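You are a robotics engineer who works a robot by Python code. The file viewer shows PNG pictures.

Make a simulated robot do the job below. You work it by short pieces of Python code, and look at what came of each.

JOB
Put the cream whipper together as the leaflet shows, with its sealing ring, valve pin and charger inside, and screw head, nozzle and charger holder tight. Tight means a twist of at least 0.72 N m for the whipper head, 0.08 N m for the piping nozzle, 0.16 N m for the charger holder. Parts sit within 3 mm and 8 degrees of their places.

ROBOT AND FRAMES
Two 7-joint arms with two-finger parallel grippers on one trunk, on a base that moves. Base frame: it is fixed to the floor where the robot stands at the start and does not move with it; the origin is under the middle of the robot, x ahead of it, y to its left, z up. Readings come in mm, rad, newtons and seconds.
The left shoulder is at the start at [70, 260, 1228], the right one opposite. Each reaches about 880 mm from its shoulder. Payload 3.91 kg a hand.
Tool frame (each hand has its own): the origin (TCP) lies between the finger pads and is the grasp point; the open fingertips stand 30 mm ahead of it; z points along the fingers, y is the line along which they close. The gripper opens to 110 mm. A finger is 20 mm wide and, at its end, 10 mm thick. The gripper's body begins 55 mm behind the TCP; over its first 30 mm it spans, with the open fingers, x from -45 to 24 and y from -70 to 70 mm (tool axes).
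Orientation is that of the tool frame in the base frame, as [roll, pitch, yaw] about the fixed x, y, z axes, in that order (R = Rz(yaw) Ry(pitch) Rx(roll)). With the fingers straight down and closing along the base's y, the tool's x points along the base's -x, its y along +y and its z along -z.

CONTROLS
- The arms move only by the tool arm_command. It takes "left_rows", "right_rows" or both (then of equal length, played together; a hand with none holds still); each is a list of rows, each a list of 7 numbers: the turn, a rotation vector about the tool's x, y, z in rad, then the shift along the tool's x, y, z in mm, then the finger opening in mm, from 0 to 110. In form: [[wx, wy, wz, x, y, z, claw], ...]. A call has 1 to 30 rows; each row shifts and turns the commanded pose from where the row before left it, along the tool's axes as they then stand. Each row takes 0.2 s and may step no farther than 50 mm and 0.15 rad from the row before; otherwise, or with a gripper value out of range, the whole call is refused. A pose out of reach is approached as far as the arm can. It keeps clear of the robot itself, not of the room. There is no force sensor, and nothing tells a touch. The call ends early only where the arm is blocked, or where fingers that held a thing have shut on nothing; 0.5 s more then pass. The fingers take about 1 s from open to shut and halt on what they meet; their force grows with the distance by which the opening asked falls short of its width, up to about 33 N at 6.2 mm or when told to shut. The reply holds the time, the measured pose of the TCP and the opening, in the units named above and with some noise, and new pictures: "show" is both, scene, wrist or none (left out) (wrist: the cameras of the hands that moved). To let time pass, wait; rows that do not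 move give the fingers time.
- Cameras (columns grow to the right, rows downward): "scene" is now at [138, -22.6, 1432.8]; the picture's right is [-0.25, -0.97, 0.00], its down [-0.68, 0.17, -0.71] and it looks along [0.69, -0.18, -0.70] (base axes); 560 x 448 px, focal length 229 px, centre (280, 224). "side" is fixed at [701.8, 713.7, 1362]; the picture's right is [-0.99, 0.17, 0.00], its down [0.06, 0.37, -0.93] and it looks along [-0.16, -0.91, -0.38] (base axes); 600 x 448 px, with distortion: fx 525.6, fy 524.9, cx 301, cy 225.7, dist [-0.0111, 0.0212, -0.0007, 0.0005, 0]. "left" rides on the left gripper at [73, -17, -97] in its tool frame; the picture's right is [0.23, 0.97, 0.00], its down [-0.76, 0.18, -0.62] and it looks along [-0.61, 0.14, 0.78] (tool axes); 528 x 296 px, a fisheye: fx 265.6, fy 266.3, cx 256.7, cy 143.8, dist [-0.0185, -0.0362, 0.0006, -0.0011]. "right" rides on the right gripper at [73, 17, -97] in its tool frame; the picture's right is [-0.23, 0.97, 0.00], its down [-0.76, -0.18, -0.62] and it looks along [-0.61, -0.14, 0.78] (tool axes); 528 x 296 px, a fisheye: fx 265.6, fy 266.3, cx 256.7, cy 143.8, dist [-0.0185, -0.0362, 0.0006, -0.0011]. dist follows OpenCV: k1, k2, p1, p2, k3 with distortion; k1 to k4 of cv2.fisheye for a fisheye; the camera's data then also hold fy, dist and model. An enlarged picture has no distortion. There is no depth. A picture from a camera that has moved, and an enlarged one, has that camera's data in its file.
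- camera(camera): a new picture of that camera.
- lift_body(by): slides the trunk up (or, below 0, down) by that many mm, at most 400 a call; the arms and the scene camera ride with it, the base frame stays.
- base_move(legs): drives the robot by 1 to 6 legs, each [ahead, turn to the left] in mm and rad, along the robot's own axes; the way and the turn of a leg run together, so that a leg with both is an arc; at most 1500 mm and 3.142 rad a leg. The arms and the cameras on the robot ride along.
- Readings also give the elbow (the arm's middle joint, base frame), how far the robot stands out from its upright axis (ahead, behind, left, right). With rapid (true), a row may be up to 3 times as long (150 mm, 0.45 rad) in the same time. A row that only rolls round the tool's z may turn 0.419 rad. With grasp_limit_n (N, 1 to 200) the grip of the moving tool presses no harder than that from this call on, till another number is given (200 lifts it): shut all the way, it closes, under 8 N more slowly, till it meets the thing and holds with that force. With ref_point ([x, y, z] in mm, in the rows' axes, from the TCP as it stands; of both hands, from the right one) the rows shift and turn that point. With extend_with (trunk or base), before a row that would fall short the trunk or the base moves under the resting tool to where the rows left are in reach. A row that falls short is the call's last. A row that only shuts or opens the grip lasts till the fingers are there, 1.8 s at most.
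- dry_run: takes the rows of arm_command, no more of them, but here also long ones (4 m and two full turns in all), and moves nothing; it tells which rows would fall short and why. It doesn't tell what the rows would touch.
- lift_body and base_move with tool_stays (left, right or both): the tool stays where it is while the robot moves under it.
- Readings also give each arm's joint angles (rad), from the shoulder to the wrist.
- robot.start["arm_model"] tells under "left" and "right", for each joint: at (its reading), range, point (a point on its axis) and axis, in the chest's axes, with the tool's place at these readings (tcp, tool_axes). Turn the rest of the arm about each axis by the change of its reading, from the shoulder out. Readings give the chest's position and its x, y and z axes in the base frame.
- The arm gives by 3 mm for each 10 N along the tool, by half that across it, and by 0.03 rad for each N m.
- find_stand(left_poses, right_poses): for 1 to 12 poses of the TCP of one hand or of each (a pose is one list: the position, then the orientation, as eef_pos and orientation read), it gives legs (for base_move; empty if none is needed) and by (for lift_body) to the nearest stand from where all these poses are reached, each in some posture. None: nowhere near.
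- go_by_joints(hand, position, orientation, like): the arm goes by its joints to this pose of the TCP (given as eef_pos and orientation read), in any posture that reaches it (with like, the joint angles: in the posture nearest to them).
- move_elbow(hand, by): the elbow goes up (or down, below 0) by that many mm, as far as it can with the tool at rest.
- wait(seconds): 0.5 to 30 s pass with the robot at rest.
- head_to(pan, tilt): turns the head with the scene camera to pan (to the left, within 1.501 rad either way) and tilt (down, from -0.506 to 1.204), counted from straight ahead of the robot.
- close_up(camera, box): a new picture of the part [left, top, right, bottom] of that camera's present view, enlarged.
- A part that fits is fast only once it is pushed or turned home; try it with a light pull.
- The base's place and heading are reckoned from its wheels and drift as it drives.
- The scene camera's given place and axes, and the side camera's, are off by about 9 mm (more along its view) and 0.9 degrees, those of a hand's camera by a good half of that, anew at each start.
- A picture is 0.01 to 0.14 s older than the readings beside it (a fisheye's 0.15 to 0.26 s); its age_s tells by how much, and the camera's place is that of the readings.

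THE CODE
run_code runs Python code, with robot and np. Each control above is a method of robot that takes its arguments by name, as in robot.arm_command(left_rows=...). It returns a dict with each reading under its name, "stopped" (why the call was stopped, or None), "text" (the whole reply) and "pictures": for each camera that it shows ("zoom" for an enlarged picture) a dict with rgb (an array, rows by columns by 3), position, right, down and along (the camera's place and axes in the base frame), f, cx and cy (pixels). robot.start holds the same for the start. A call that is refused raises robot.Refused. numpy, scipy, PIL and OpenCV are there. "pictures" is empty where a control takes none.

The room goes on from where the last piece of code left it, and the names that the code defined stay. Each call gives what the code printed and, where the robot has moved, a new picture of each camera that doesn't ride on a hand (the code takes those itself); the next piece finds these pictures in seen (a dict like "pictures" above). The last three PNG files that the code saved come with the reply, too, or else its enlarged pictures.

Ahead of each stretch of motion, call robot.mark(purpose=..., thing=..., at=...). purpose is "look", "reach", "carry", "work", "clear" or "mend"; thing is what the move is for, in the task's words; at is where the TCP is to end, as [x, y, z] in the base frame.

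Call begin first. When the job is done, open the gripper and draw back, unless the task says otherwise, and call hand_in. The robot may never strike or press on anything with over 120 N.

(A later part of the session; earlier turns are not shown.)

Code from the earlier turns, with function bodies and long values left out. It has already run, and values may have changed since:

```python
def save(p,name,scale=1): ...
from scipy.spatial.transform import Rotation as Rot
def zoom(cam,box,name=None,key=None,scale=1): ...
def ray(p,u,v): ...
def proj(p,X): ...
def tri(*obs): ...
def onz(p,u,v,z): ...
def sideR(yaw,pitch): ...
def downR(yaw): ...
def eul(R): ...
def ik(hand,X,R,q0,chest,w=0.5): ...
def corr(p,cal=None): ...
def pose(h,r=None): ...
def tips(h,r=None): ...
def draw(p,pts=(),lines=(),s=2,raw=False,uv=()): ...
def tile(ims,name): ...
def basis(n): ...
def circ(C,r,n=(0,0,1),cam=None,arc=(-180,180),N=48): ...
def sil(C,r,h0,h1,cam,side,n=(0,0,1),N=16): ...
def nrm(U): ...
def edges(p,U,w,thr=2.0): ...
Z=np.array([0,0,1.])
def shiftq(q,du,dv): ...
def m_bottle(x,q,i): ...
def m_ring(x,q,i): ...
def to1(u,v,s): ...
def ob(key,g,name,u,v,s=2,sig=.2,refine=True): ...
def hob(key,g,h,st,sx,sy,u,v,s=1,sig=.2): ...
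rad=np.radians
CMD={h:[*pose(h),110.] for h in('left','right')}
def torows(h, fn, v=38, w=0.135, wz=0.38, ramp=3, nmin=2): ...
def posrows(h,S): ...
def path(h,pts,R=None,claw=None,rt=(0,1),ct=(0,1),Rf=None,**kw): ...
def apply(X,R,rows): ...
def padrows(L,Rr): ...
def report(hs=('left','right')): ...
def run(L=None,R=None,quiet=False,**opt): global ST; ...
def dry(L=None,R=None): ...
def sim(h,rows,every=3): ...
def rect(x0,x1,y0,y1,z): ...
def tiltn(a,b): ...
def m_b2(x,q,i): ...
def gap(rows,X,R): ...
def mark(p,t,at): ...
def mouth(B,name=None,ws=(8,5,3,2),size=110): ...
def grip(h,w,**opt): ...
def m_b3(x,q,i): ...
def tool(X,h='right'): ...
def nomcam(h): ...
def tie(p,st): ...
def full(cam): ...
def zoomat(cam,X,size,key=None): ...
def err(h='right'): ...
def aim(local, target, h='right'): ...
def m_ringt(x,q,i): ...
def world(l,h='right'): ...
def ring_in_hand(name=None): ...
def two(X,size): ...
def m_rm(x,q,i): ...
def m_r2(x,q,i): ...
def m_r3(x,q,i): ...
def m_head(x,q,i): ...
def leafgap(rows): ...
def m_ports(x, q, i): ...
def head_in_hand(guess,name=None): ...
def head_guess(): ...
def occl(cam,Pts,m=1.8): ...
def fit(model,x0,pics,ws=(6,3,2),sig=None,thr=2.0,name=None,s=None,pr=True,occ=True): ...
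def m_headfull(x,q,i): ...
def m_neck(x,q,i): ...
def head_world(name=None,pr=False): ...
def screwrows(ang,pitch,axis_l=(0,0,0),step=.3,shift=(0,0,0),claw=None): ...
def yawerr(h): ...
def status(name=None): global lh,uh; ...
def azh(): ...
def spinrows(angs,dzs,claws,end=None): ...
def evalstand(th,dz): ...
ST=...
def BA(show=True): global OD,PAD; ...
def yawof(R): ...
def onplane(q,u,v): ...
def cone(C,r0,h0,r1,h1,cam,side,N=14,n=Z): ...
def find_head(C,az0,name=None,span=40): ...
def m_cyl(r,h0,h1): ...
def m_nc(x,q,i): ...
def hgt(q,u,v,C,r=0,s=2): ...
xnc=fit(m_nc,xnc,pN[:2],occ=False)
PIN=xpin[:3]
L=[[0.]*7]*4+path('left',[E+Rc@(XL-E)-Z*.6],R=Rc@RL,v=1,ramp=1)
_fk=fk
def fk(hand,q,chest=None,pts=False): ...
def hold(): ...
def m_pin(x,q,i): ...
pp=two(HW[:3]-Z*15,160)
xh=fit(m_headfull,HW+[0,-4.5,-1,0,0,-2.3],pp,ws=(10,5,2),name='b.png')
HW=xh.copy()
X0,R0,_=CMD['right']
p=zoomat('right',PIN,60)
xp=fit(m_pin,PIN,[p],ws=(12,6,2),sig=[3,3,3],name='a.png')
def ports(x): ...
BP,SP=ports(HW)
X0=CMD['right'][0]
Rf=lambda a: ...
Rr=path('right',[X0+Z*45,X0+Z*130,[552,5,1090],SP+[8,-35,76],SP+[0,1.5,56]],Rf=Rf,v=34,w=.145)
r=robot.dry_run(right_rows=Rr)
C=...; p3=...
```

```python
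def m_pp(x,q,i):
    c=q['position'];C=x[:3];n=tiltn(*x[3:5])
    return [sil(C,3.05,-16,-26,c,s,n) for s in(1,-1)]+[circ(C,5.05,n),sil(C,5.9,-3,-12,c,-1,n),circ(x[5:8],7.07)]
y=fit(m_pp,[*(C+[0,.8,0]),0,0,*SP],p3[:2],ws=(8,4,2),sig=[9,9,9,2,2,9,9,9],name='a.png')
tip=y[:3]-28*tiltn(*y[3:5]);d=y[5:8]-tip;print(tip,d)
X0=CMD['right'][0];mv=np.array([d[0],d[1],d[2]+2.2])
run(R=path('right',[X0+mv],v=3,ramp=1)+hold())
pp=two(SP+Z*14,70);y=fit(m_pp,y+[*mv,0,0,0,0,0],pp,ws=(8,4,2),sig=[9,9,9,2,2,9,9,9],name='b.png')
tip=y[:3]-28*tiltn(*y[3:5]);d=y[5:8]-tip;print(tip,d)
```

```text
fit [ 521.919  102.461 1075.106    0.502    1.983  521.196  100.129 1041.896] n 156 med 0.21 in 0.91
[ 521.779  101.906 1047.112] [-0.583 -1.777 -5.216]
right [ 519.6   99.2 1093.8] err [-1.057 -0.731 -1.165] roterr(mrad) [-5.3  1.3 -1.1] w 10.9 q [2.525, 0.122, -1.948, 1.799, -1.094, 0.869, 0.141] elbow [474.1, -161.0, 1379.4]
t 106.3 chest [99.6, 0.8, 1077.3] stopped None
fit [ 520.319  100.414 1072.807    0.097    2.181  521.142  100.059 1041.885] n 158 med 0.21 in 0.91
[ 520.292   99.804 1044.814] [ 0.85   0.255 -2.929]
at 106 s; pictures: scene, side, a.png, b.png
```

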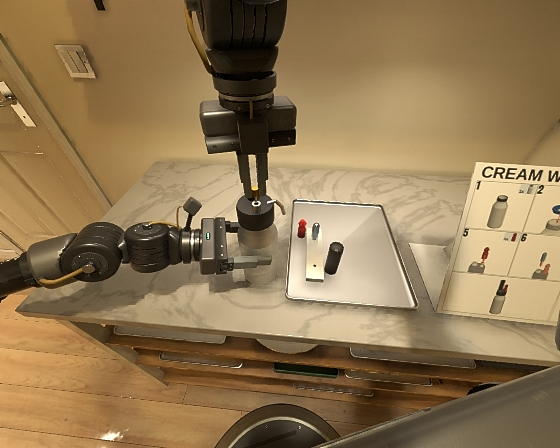

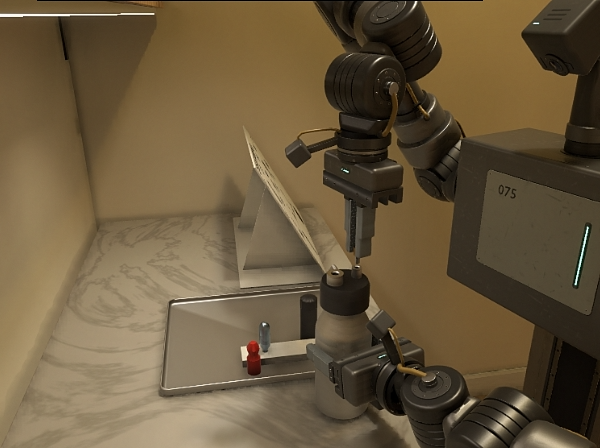

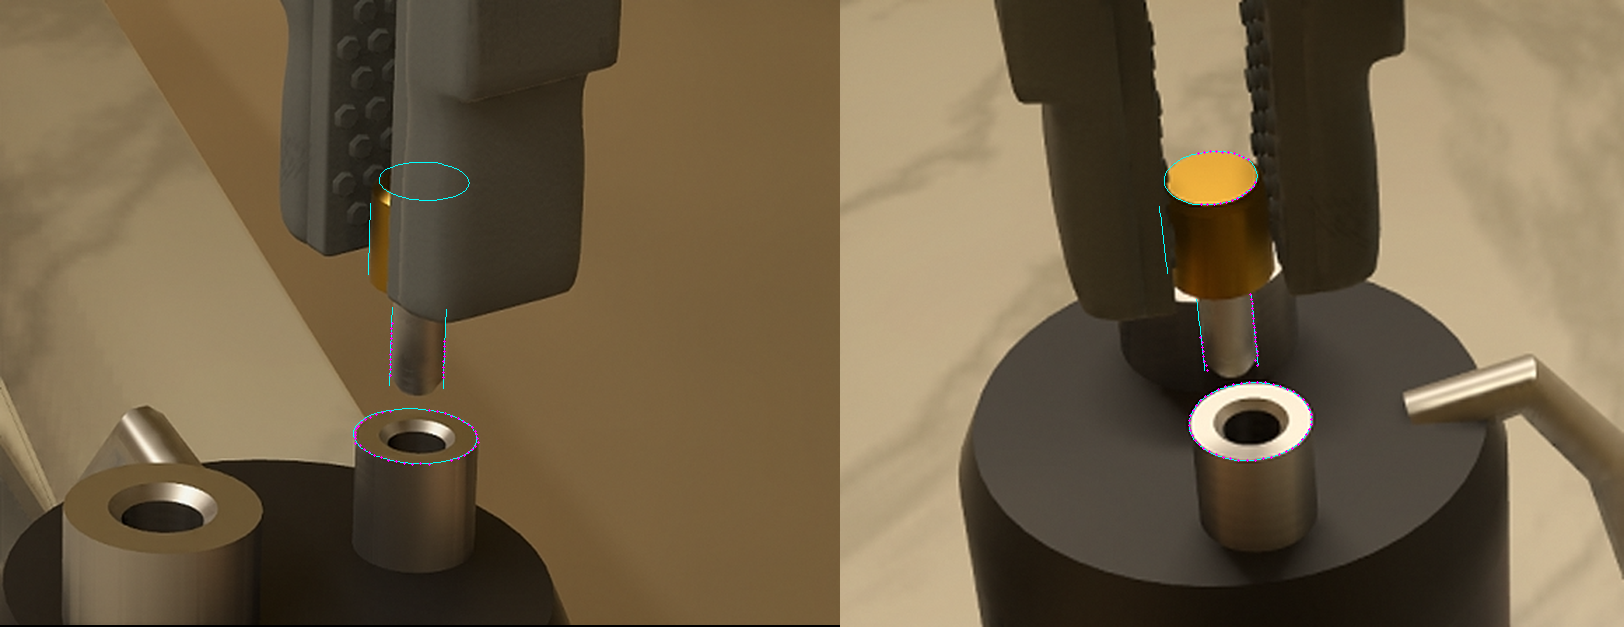

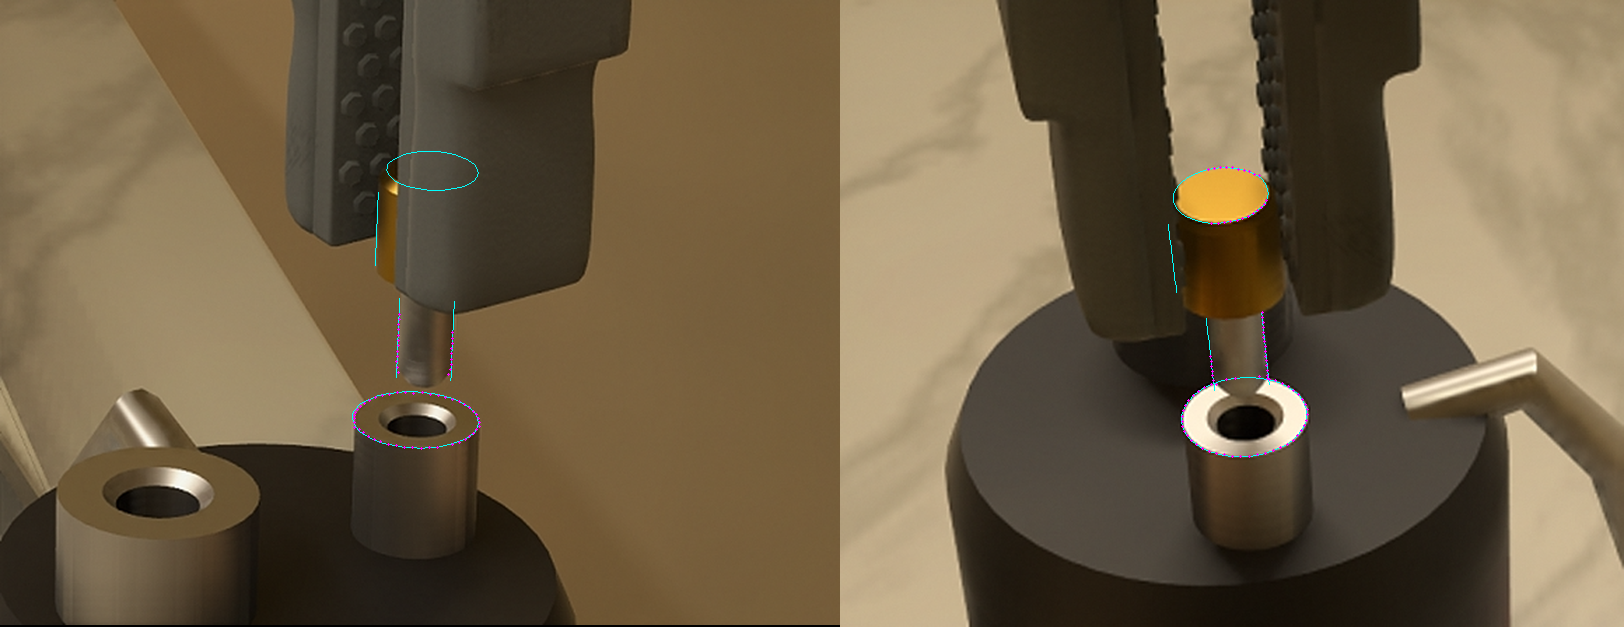

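```python
X0,R0,_=CMD['right'];Rc=Rot.from_rotvec([.009,0,0]).as_matrix()
X1=tip+Rc@(X0-tip)+[.65,.2,0]
run(R=path('right',[X1-Z*2.5,X1-Z*9.5],R=Rc@R0,rt=(0,.3),v=3.3,ramp=1))
def m_pp2(x,q,i):
    c=q['position'];C=x[:3]
    return [circ(C,5.05),sil(C,5.9,-3,-11,c,-1),sil(C,5.9,-3,-11,c,1),circ(x[3:6],7.07,cam=c,arc=(-95,95))]
pp=two(SP+Z*10,70);y2=fit(m_pp2,[*(y[:3]+[.65,0,-9.5]),*y[5:8]],pp,ws=(8,4,2),sig=[1,1,3,1,1,1],name='a.png');print(y2[:3]-y2[3:])
if y2[2]<y[2]-8:
    run(R=path('right',[CMD['right'][0]-Z*(y2[2]-y2[5]-11.2)],v=3.5,ramp=1))
    pp=two(SP+Z*10,70);y3=fit(m_pp2,[*(y2[3:]+Z*12.5),*y2[3:]],pp,ws=(8,4,2),sig=[1,1,3,1,1,1],name='b.png');print(y3[:3]-y3[3:])
```

```text
right [ 521.6   99.1 1083.8] err [ 0.293 -0.579 -1.664] roterr(mrad) [-3.1  3.2 -0.1] w 10.9 q [2.519, 0.131, -1.962, 1.826, -1.054, 0.843, 0.169] elbow [480.0, -161.6, 1379.6]
t 107.3 chest [99.6, 0.9, 1078.0] stopped None
fit [ 521.253  100.136 1064.701  521.163  100.16  1041.977] n 110 med 0.2 in 0.92
[ 0.09  -0.024 22.725]
right [ 521.2   98.6 1074.4] err [-0.107 -1.079  0.461] roterr(mrad) [-3.1  3.2 -0.1] w 10.9 q [2.498, 0.133, -1.958, 1.847, -1.047, 0.813, 0.188] elbow [486.4, -155.7, 1376.0]
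t 108.2 chest [99.5, 0.8, 1078.1] stopped None
fit [ 521.183  100.21  1054.171  521.223  100.085 1042.028] n 38 med 0.05 in 1.0
[-0.04   0.124 12.143]
at 108 s; pictures: scene, side, a.png, b.png
```

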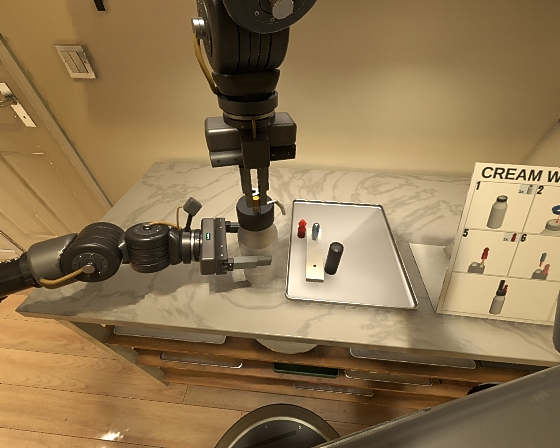

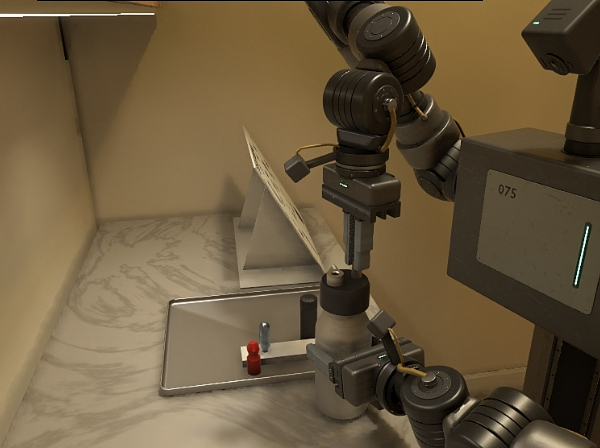

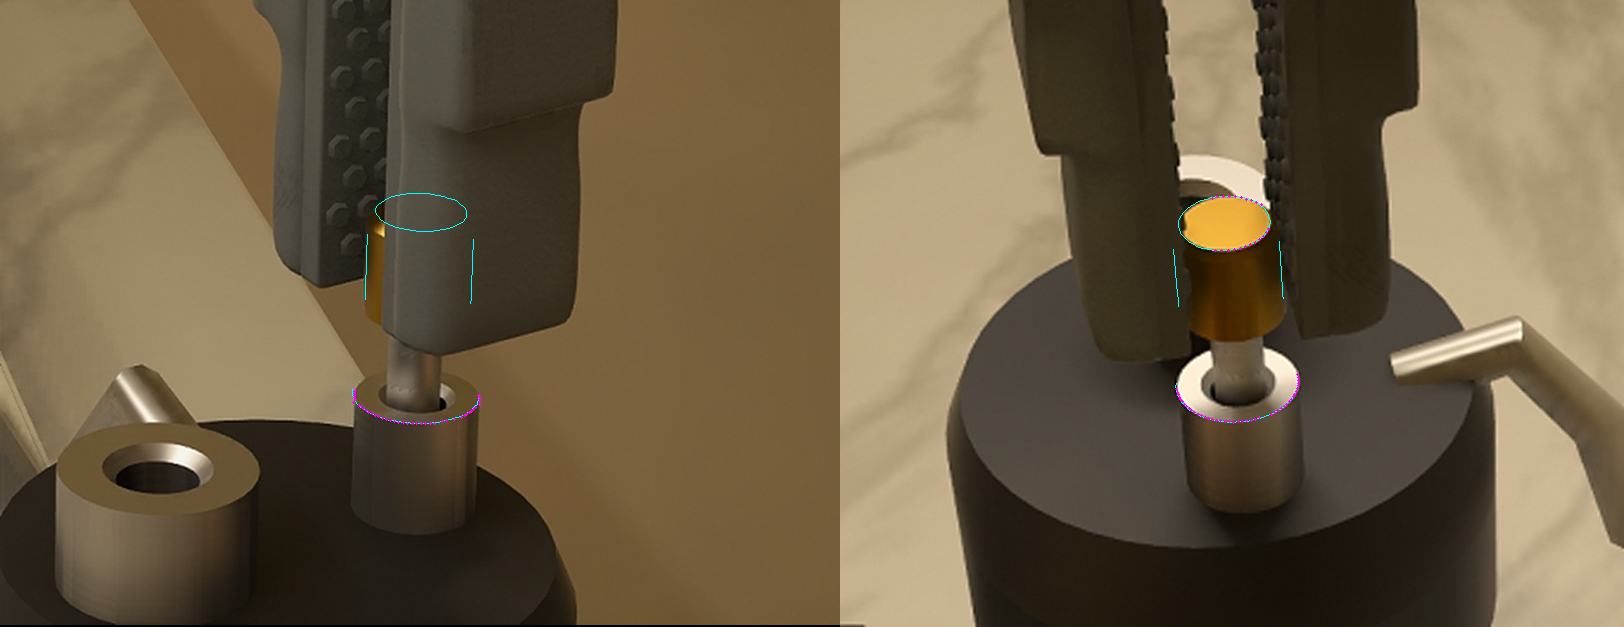

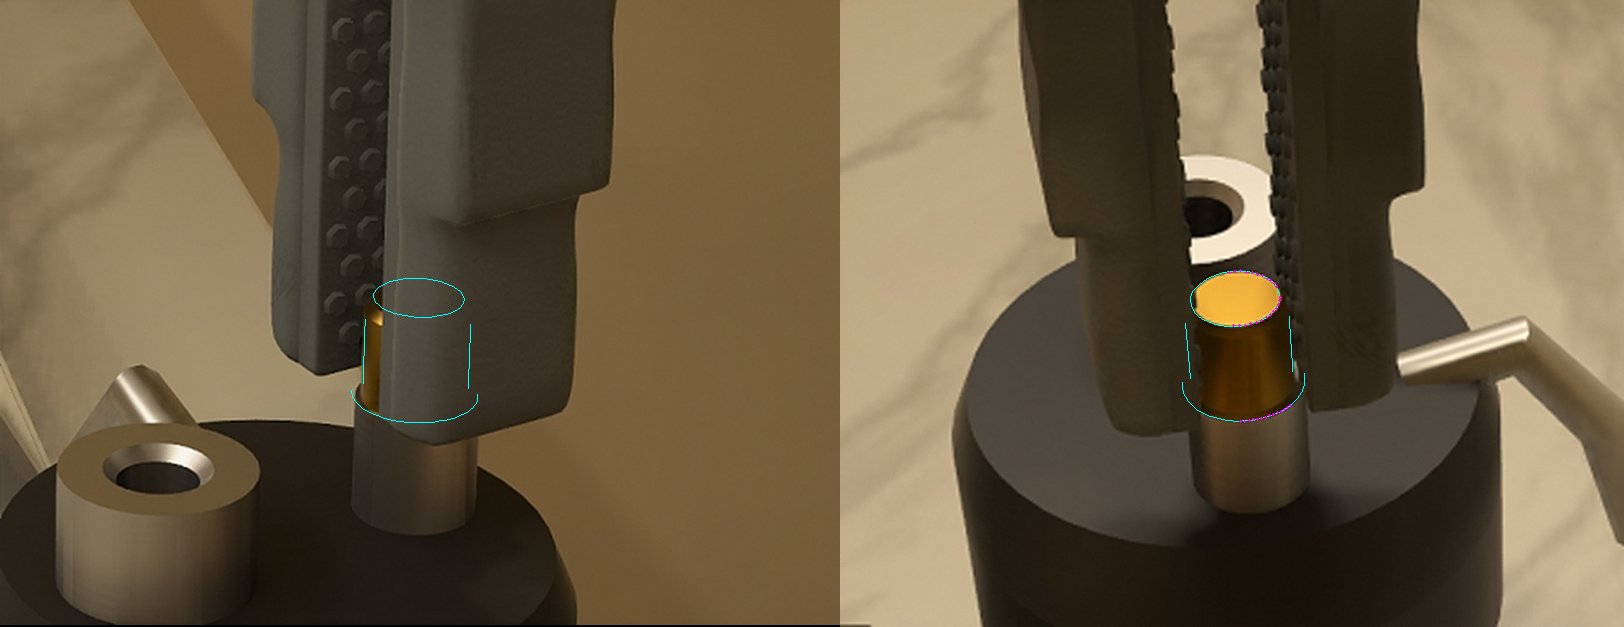

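```python
NZ=xnc[:3].copy()
mark('clear','valve pin',CMD['right'][0]+Z*25)
grip('right',26,quiet=True)
X0=CMD['right'][0]
Rr=path('right',[X0+Z*24,X0+[35,-18,32],[640,30,1075],[NZ[0],NZ[1]+1.5,1000],[NZ[0],NZ[1]+1.5,918]],R=downR(rad(238)),claw=34,ct=(.2,.6),rt=(.1,.7),v=34)
r=robot.dry_run(right_rows=Rr);print(r['text']);print(leafgap(Rr))
if 'every row' in r['text']:
    mark('reach','piping nozzle',NZ+Z*47.5)
    run(R=Rr+[[0.]*6+[34.]])
    def m_noz(x,q,i):
        c=q['position'];C=x[:3];n=tiltn(*x[3:5]) if len(x)>3 else Z
        return [sil(C,10.86,2,25,c,s,n) for s in(1,-1)]+[circ(C,10.86,n,cam=c,arc=(-70,70),N=20),circ(C+n*27.85,10.86,n,cam=c,arc=(-70,70),N=20)]
    p=zoomat('right',NZ+Z*35,80);x=fit(m_noz,NZ,[p],ws=(10,5,2),sig=[3,3,1],name='a.png');print(tool(x),tool(NZ))
    pp=two(SP+Z*5,70);y3=fit(m_pp2,y3,pp,sig=[1,1,3,1,1,1],name='b.png');print(y3[:3]-y3[3:])
    tile([draw(p,tips('right'),s=1.4) for p in two(NZ+Z*45,130)],'c.png')
```

```text
every row is in reach
[304. 310. 309. 305. 300. 293. 282. 270. 256. 241. 231. 227.]
right [660.3  16.9 916.6] err [-1.995 -1.365 -1.4  ] roterr(mrad) [-3.1 -1.1  2.7] w 34.1 q [2.161, 0.325, -2.203, 1.778, -1.049, 0.459, -0.836] elbow [585.0, -201.8, 1265.3]
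t 112.0 chest [99.6, 0.8, 1077.7] stopped None
fit [662.712  16.611 824.633] n 71 med 0.17 in 0.96
[ 1.211  1.963 91.97 ] [ 1.123  1.526 92.465]
fit [ 521.465  100.179 1053.833  520.937  100.046 1042.163] n 254 med 0.45 in 0.74
[ 0.528  0.133 11.67 ]
at 112 s; pictures: scene, side, a.png, b.png, c.png
```

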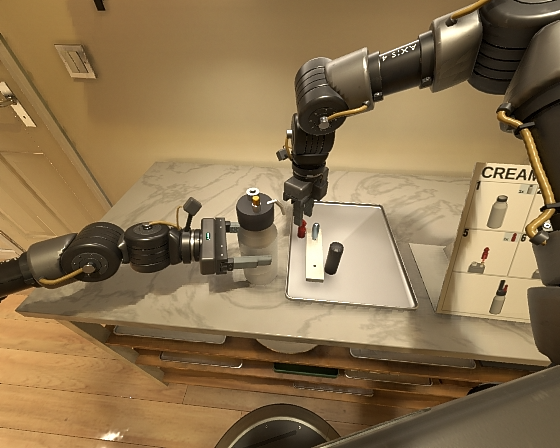

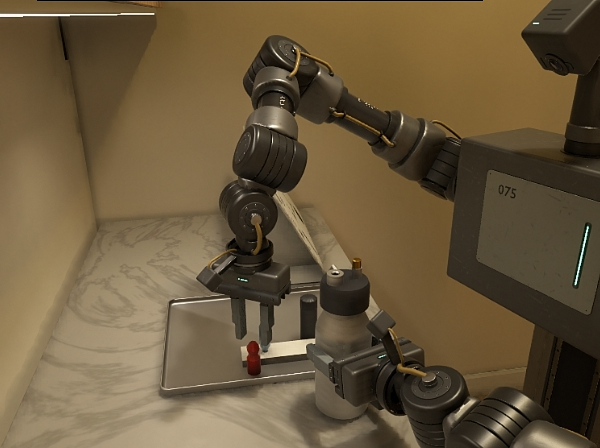

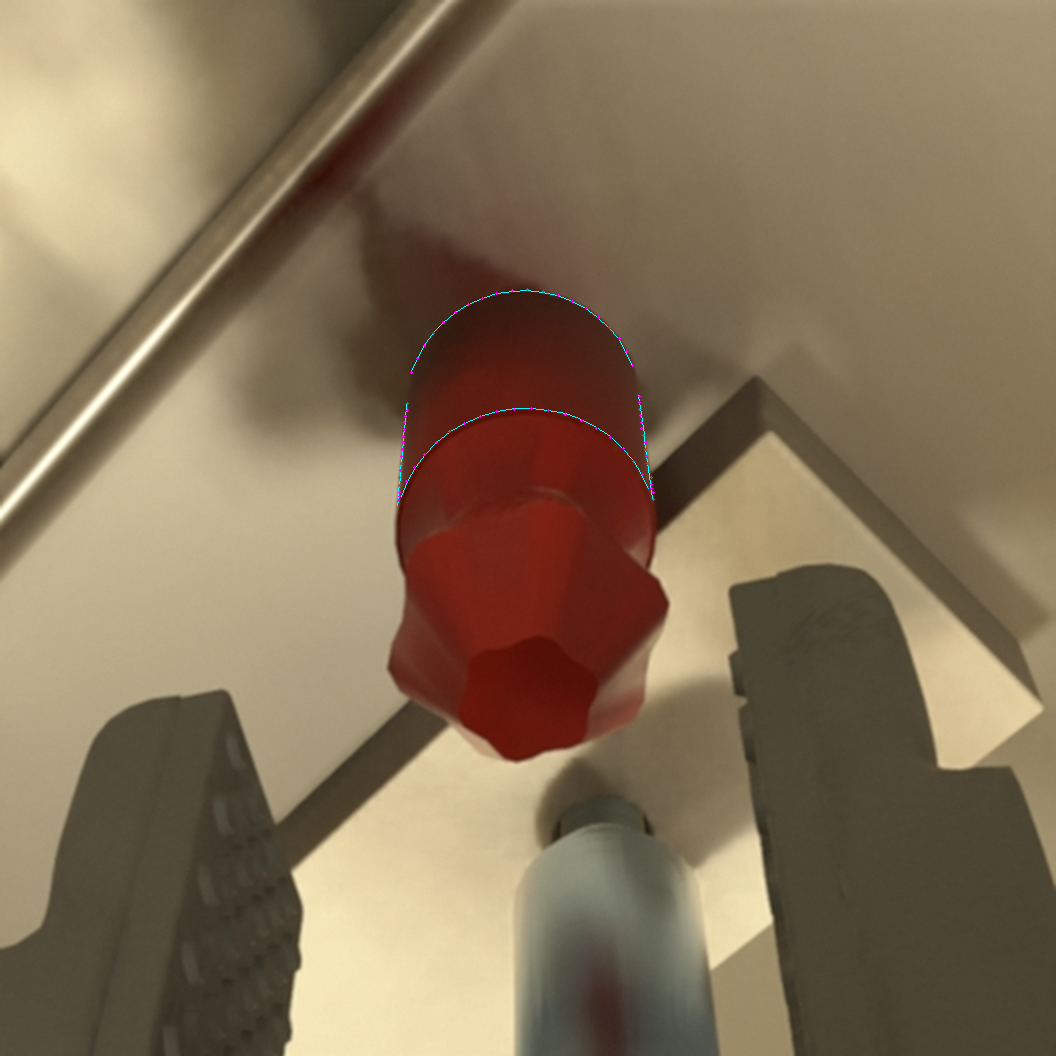

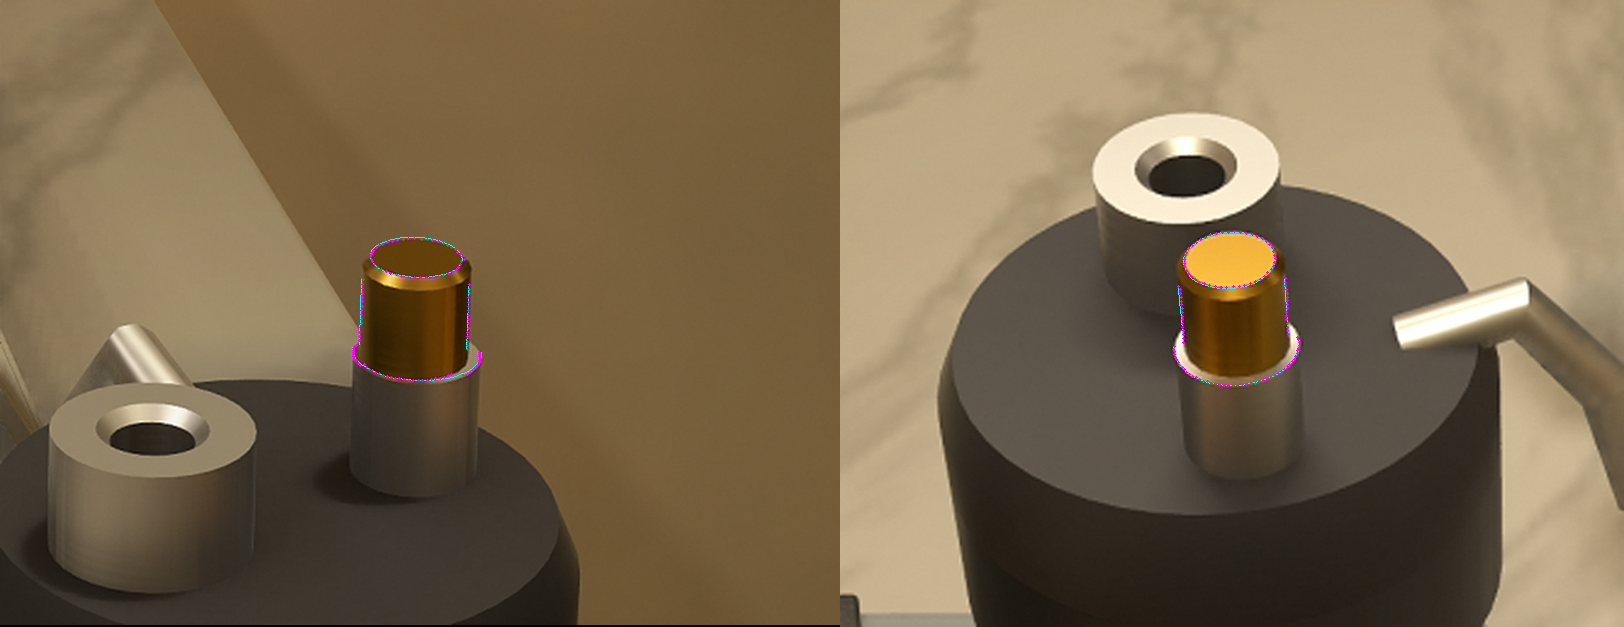

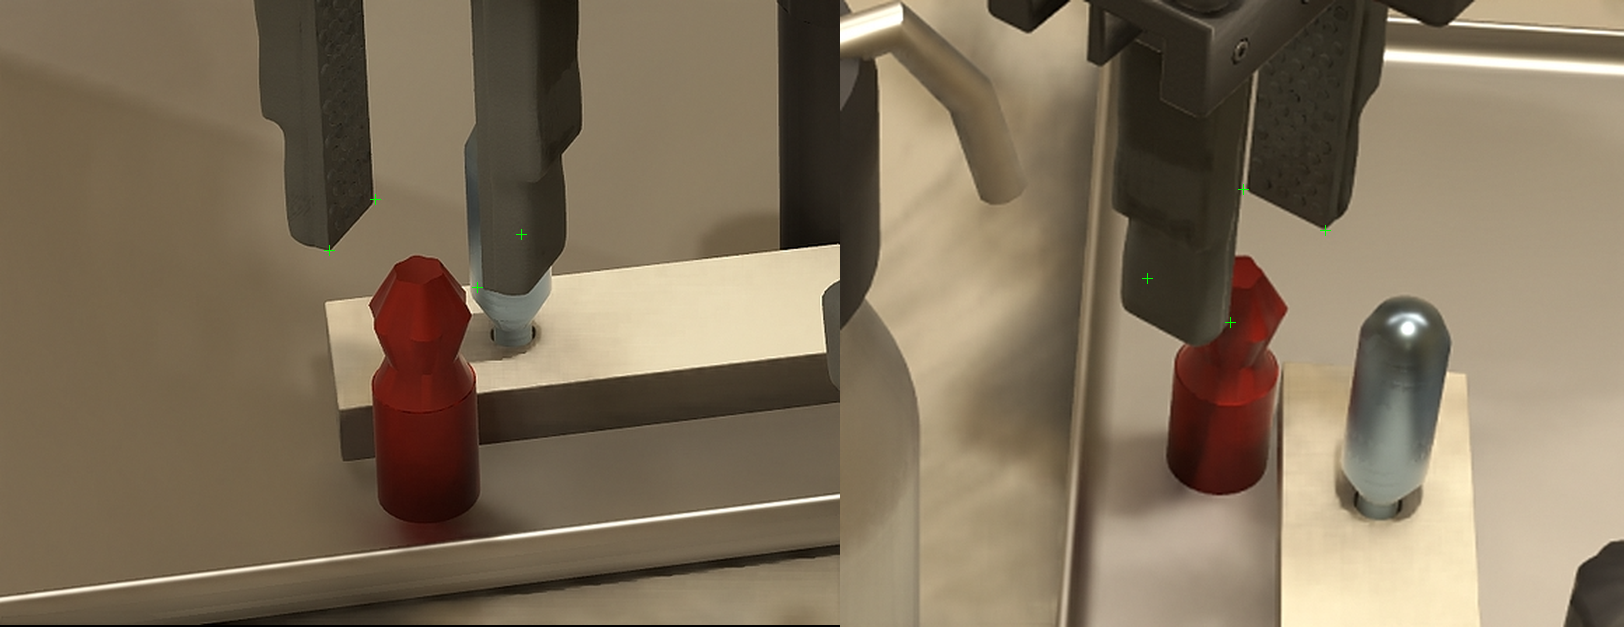

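```python
X0,R0,_=CMD['right']
run(R=path('right',[X0+R0@[1.3,1.9,12],X0+R0@[1.3,1.9,44.5]],v=16,ramp=2))
grip('right',0,grasp_limit_n=14)
p=zoomat('right',NZ+Z*35,70);x=fit(m_noz,[*NZ,0,0],[p],ws=(10,5,2),sig=[3,3,1,2,2],name='a.png');print(tool(x[:3]),tool(NZ));ln=tool(x[:3])
tile([draw(p,tips('right'),s=1.4) for p in two(NZ+Z*35,100)],'c.png')
X0=CMD['right'][0]
Rf=lambda a:downR(rad(np.interp(a,[0,.05,.96,1],[238,238,362,362])))
Rr=path('right',[X0+Z*45,X0+[-4,2,130],[625,40,1095],SP+[35,-20,82],SP+[0,.5,69]],Rf=Rf,v=36,w=.148)
r=robot.dry_run(right_rows=Rr);print(r['text']);sim('right',Rr,2)
```

```text
right [664.4  16.7 871.5] err [-0.195 -1.661 -2.   ] roterr(mrad) [-3.1 -1.1  2.7] w 34.1 q [2.072, 0.321, -2.22, 1.77, -1.018, 0.374, -0.834] elbow [601.8, -195.6, 1237.9]
t 113.2 chest [99.6, 0.8, 1077.7] stopped None
right [665.3  16.9 872.4] err [ 0.705 -1.461 -1.1  ] roterr(mrad) [-3.1 -1.1  2.7] w 21.5 q [2.072, 0.321, -2.22, 1.768, -1.018, 0.375, -0.836] elbow [601.8, -195.6, 1237.9]
t 114.5 chest [99.6, 0.8, 1077.7] stopped None
fit [664.79   15.722 823.941  -1.216  -0.731] n 37 med 0.15 in 0.86
[-1.173  0.063 48.462] [-1.603 -2.607 48.26 ]
every row is in reach
0 [665.  18. 885.] [ 2.09  0.32 -2.21  1.77 -1.03  0.4  -0.84] 0.0 [ 595. -196. 1245.]
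2 [665.  18. 924.] [ 2.18  0.31 -2.22  1.76 -1.03  0.49 -1.06] 0.0 [ 581. -198. 1272.]
4 [663.  19. 967.] [ 2.28  0.3  -2.24  1.74 -1.03  0.59 -1.36] 0.0 [ 561. -199. 1303.]
6 [ 660.   21. 1010.] [ 2.37  0.27 -2.27  1.71 -1.03  0.7  -1.66] 0.0 [ 538. -197. 1331.]
8 [ 648.   27. 1055.] [ 2.47  0.23 -2.3   1.68 -1.01  0.82 -1.95] 0.0 [ 510. -191. 1358.]
10 [ 629.   38. 1091.] [ 2.56  0.18 -2.31  1.66 -0.98  0.92 -2.21] 0.0 [ 481. -183. 1381.]
12 [ 600.   55. 1112.] [ 2.63  0.14 -2.3   1.68 -0.93  0.98 -2.41] 0.0 [ 457. -175. 1397.]
14 [ 561.   77. 1124.] [ 2.68  0.1  -2.24  1.72 -0.87  1.01 -2.56] 0.0 [ 435. -166. 1408.]
16 [ 530.   95. 1116.] [ 2.69  0.07 -2.19  1.78 -0.81  0.99 -2.65] 0.0 [ 428. -158. 1411.]
17 [ 521.  101. 1111.] [ 2.68  0.07 -2.16  1.79 -0.8   0.97 -2.61] 0.0 [ 429. -155. 1410.]
at 115 s; pictures: scene, side, a.png, c.png
```

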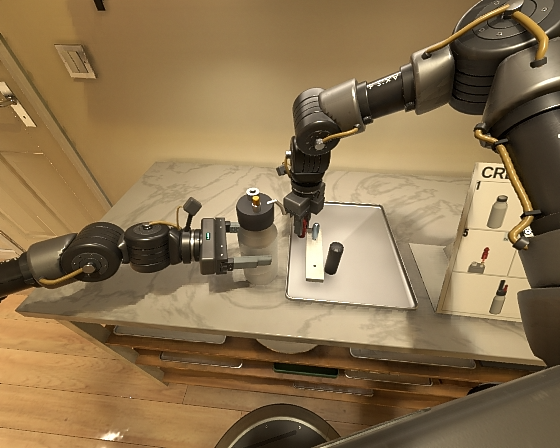

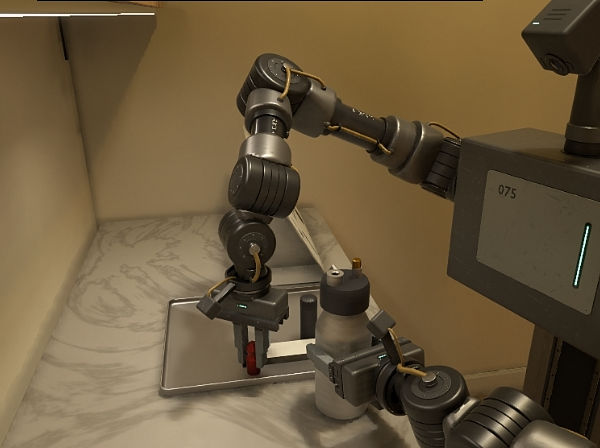

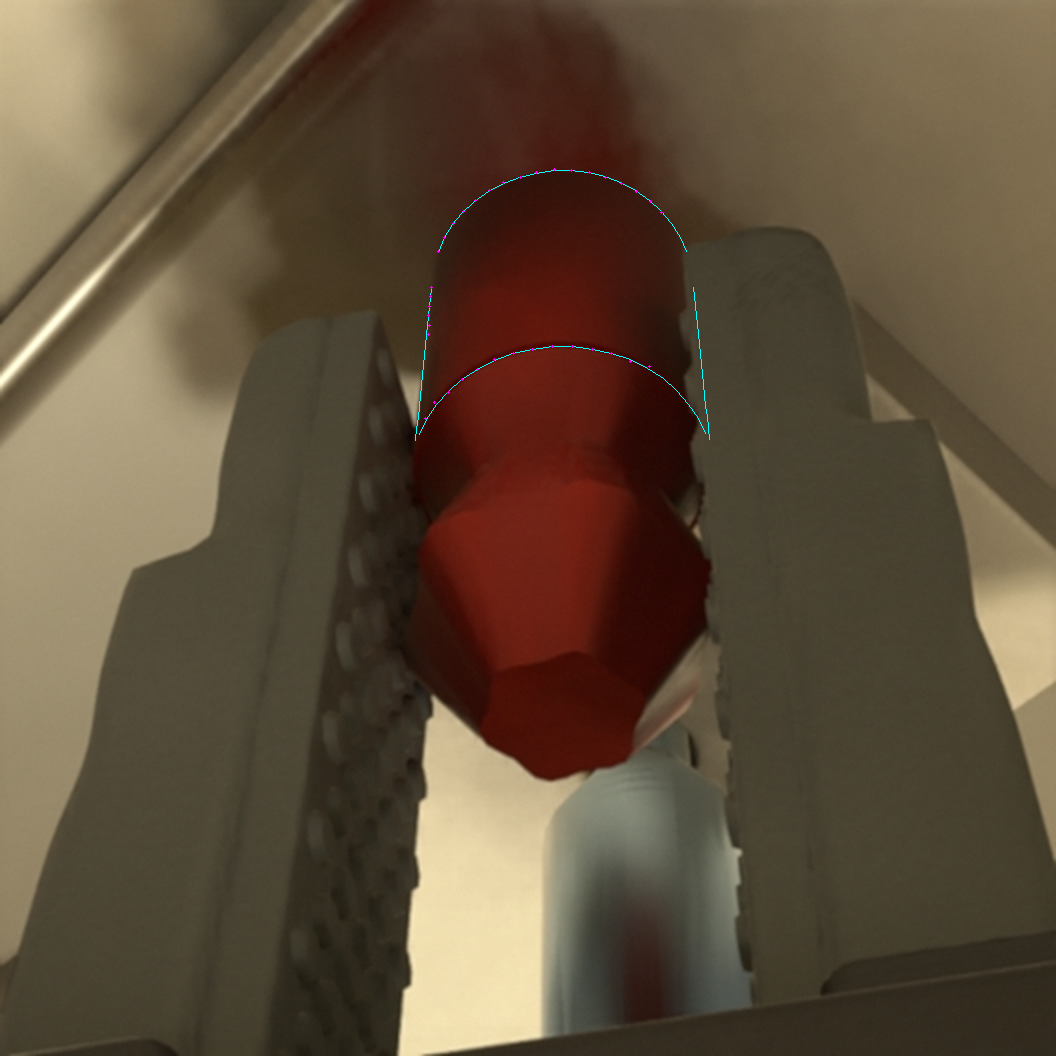

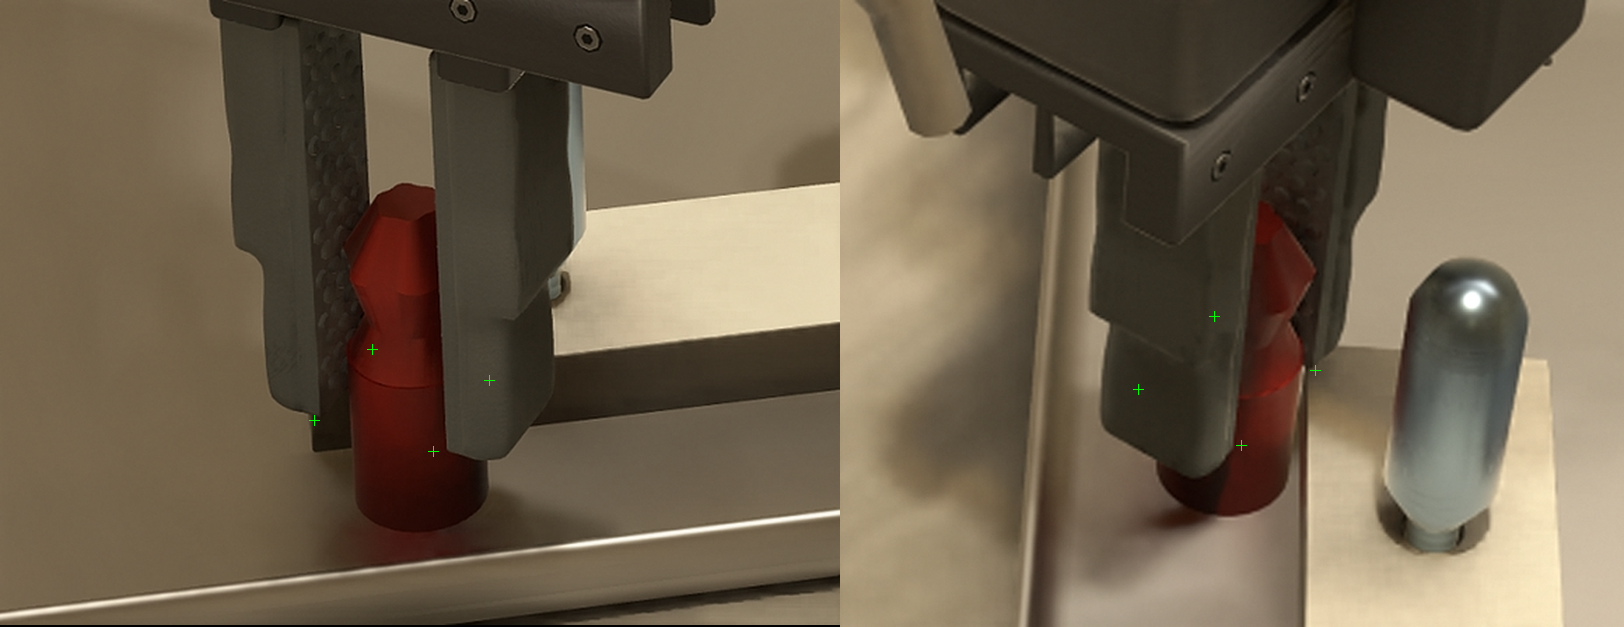

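```python
mark('carry','piping nozzle',SP+Z*42)
run(R=Rr+hold())
def m_np(x,q,i):
    c=q['position']
    return m_noz(x[:5],q,i)+[circ(x[5:8],7.07,cam=c,arc=(-90,90),N=24)]+[sil(x[5:8],7.07,-2,-12,c,s) for s in(1,-1)]
pp=two(SP+Z*28,90);y=fit(m_np,[*world(ln),0,0,*SP],pp,ws=(10,5,2),sig=[9,9,9,2,2,1,1,1],name='a.png');d=y[5:8]-y[:3];print(d)
p=zoomat('right',world(ln)+Z*30,70);x=fit(m_noz,[*world(ln),0,0],[p],sig=[3,3,1,2,2],name='b.png');print(tool(x[:3]))
```

```text
right [ 521.1   99.  1110.4] err [-0.139 -1.708 -0.581] roterr(mrad) [-3.6  0.9 -0.3] w 21.5 q [2.642, 0.082, -2.1, 1.782, -0.908, 0.96, -2.655] elbow [440.2, -156.9, 1400.5]
t 118.9 chest [99.6, 0.9, 1077.7] stopped None
fit [ 522.925  100.311 1061.452    0.554    1.321  521.083  100.265 1042.142] n 197 med 0.25 in 0.92
[ -1.842  -0.045 -19.31 ]
fit [ 522.194   98.824 1062.152    0.294    0.634] n 36 med 0.19 in 0.92
[-1.136 -0.041 48.247]
at 119 s; pictures: scene, side, a.png, b.png
```

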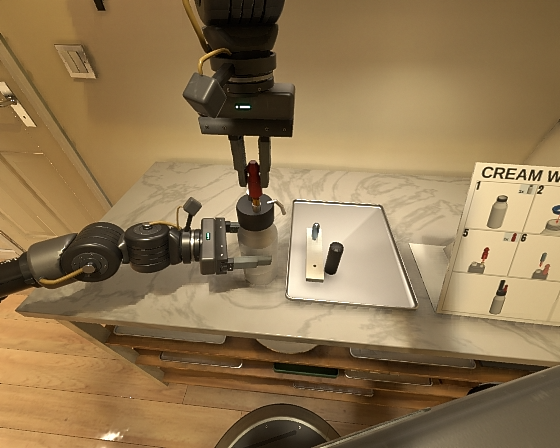

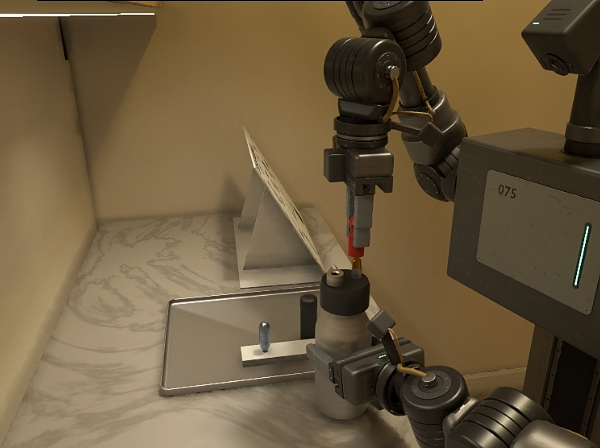

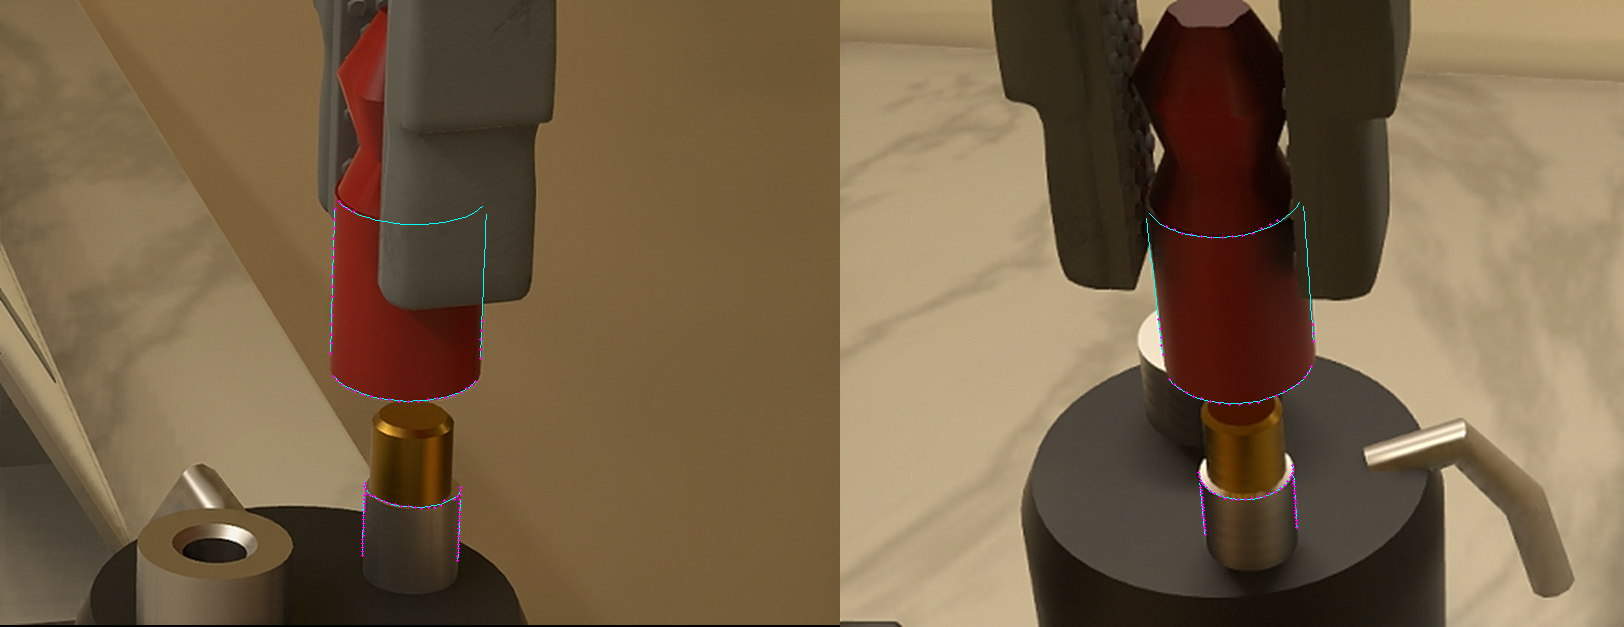

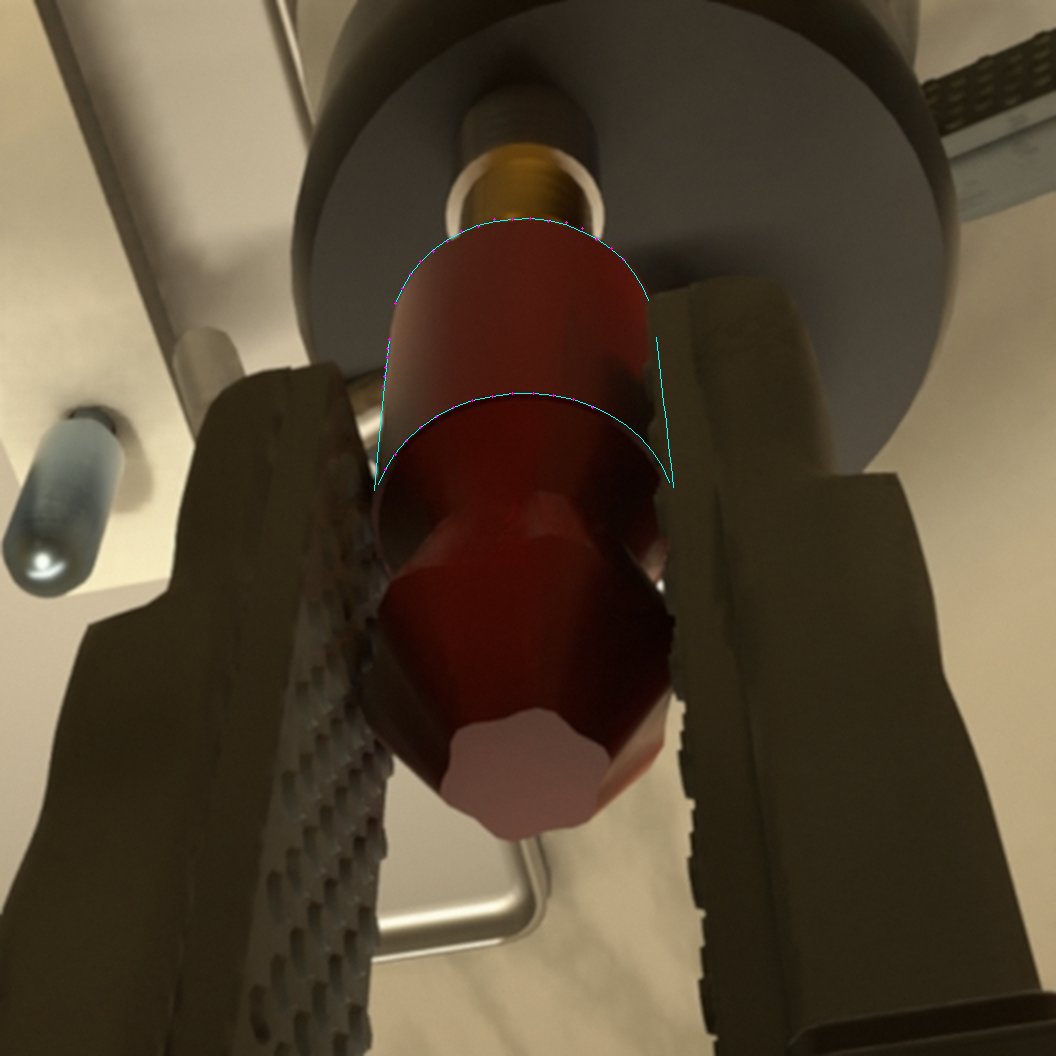

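```python
ln=tool(x[:3])
X0,R0,_=CMD['right'];Rc=Rot.from_rotvec([.009,-.003,0]).as_matrix()
X1=X0+(Rc@(Z*48.5)-Z*48.5)+[d[0]+.2,d[1],0]
run(R=path('right',[X1-Z*4,X1-Z*16],R=Rc@R0,rt=(0,.25),v=4.5,ramp=1))
CMD['right'][1]=downR(yawof(CMD['right'][1]))
def noz_world(name=None):
    g=world(ln);pp=two(g+Z*15,90)
    y=fit(m_noz,[*g,0,0],pp,ws=(10,5,2),sig=[3,3,3,2,2],name=name,pr=False);print('NOZ',y,'rel',y[:3]-SP,'gap',round(y[2]-CMD['right'][0][2],2));return y
y=noz_world('a.png')
```

```text
right [ 519.2  101.1 1094.3] err [-0.252  0.874 -0.679] roterr(mrad) [-7.3  0.   4.7] w 21.5 q [2.613, 0.096, -2.082, 1.826, -0.89, 0.904, -2.618] elbow [454.6, -153.3, 1396.5]
t 120.1 chest [99.6, 0.9, 1077.7] stopped None
NOZ [ 521.167  101.127 1045.106    0.328   -0.155] rel [-0.073  0.919  3.125] gap -49.87
at 120 s; pictures: scene, side, a.png
```

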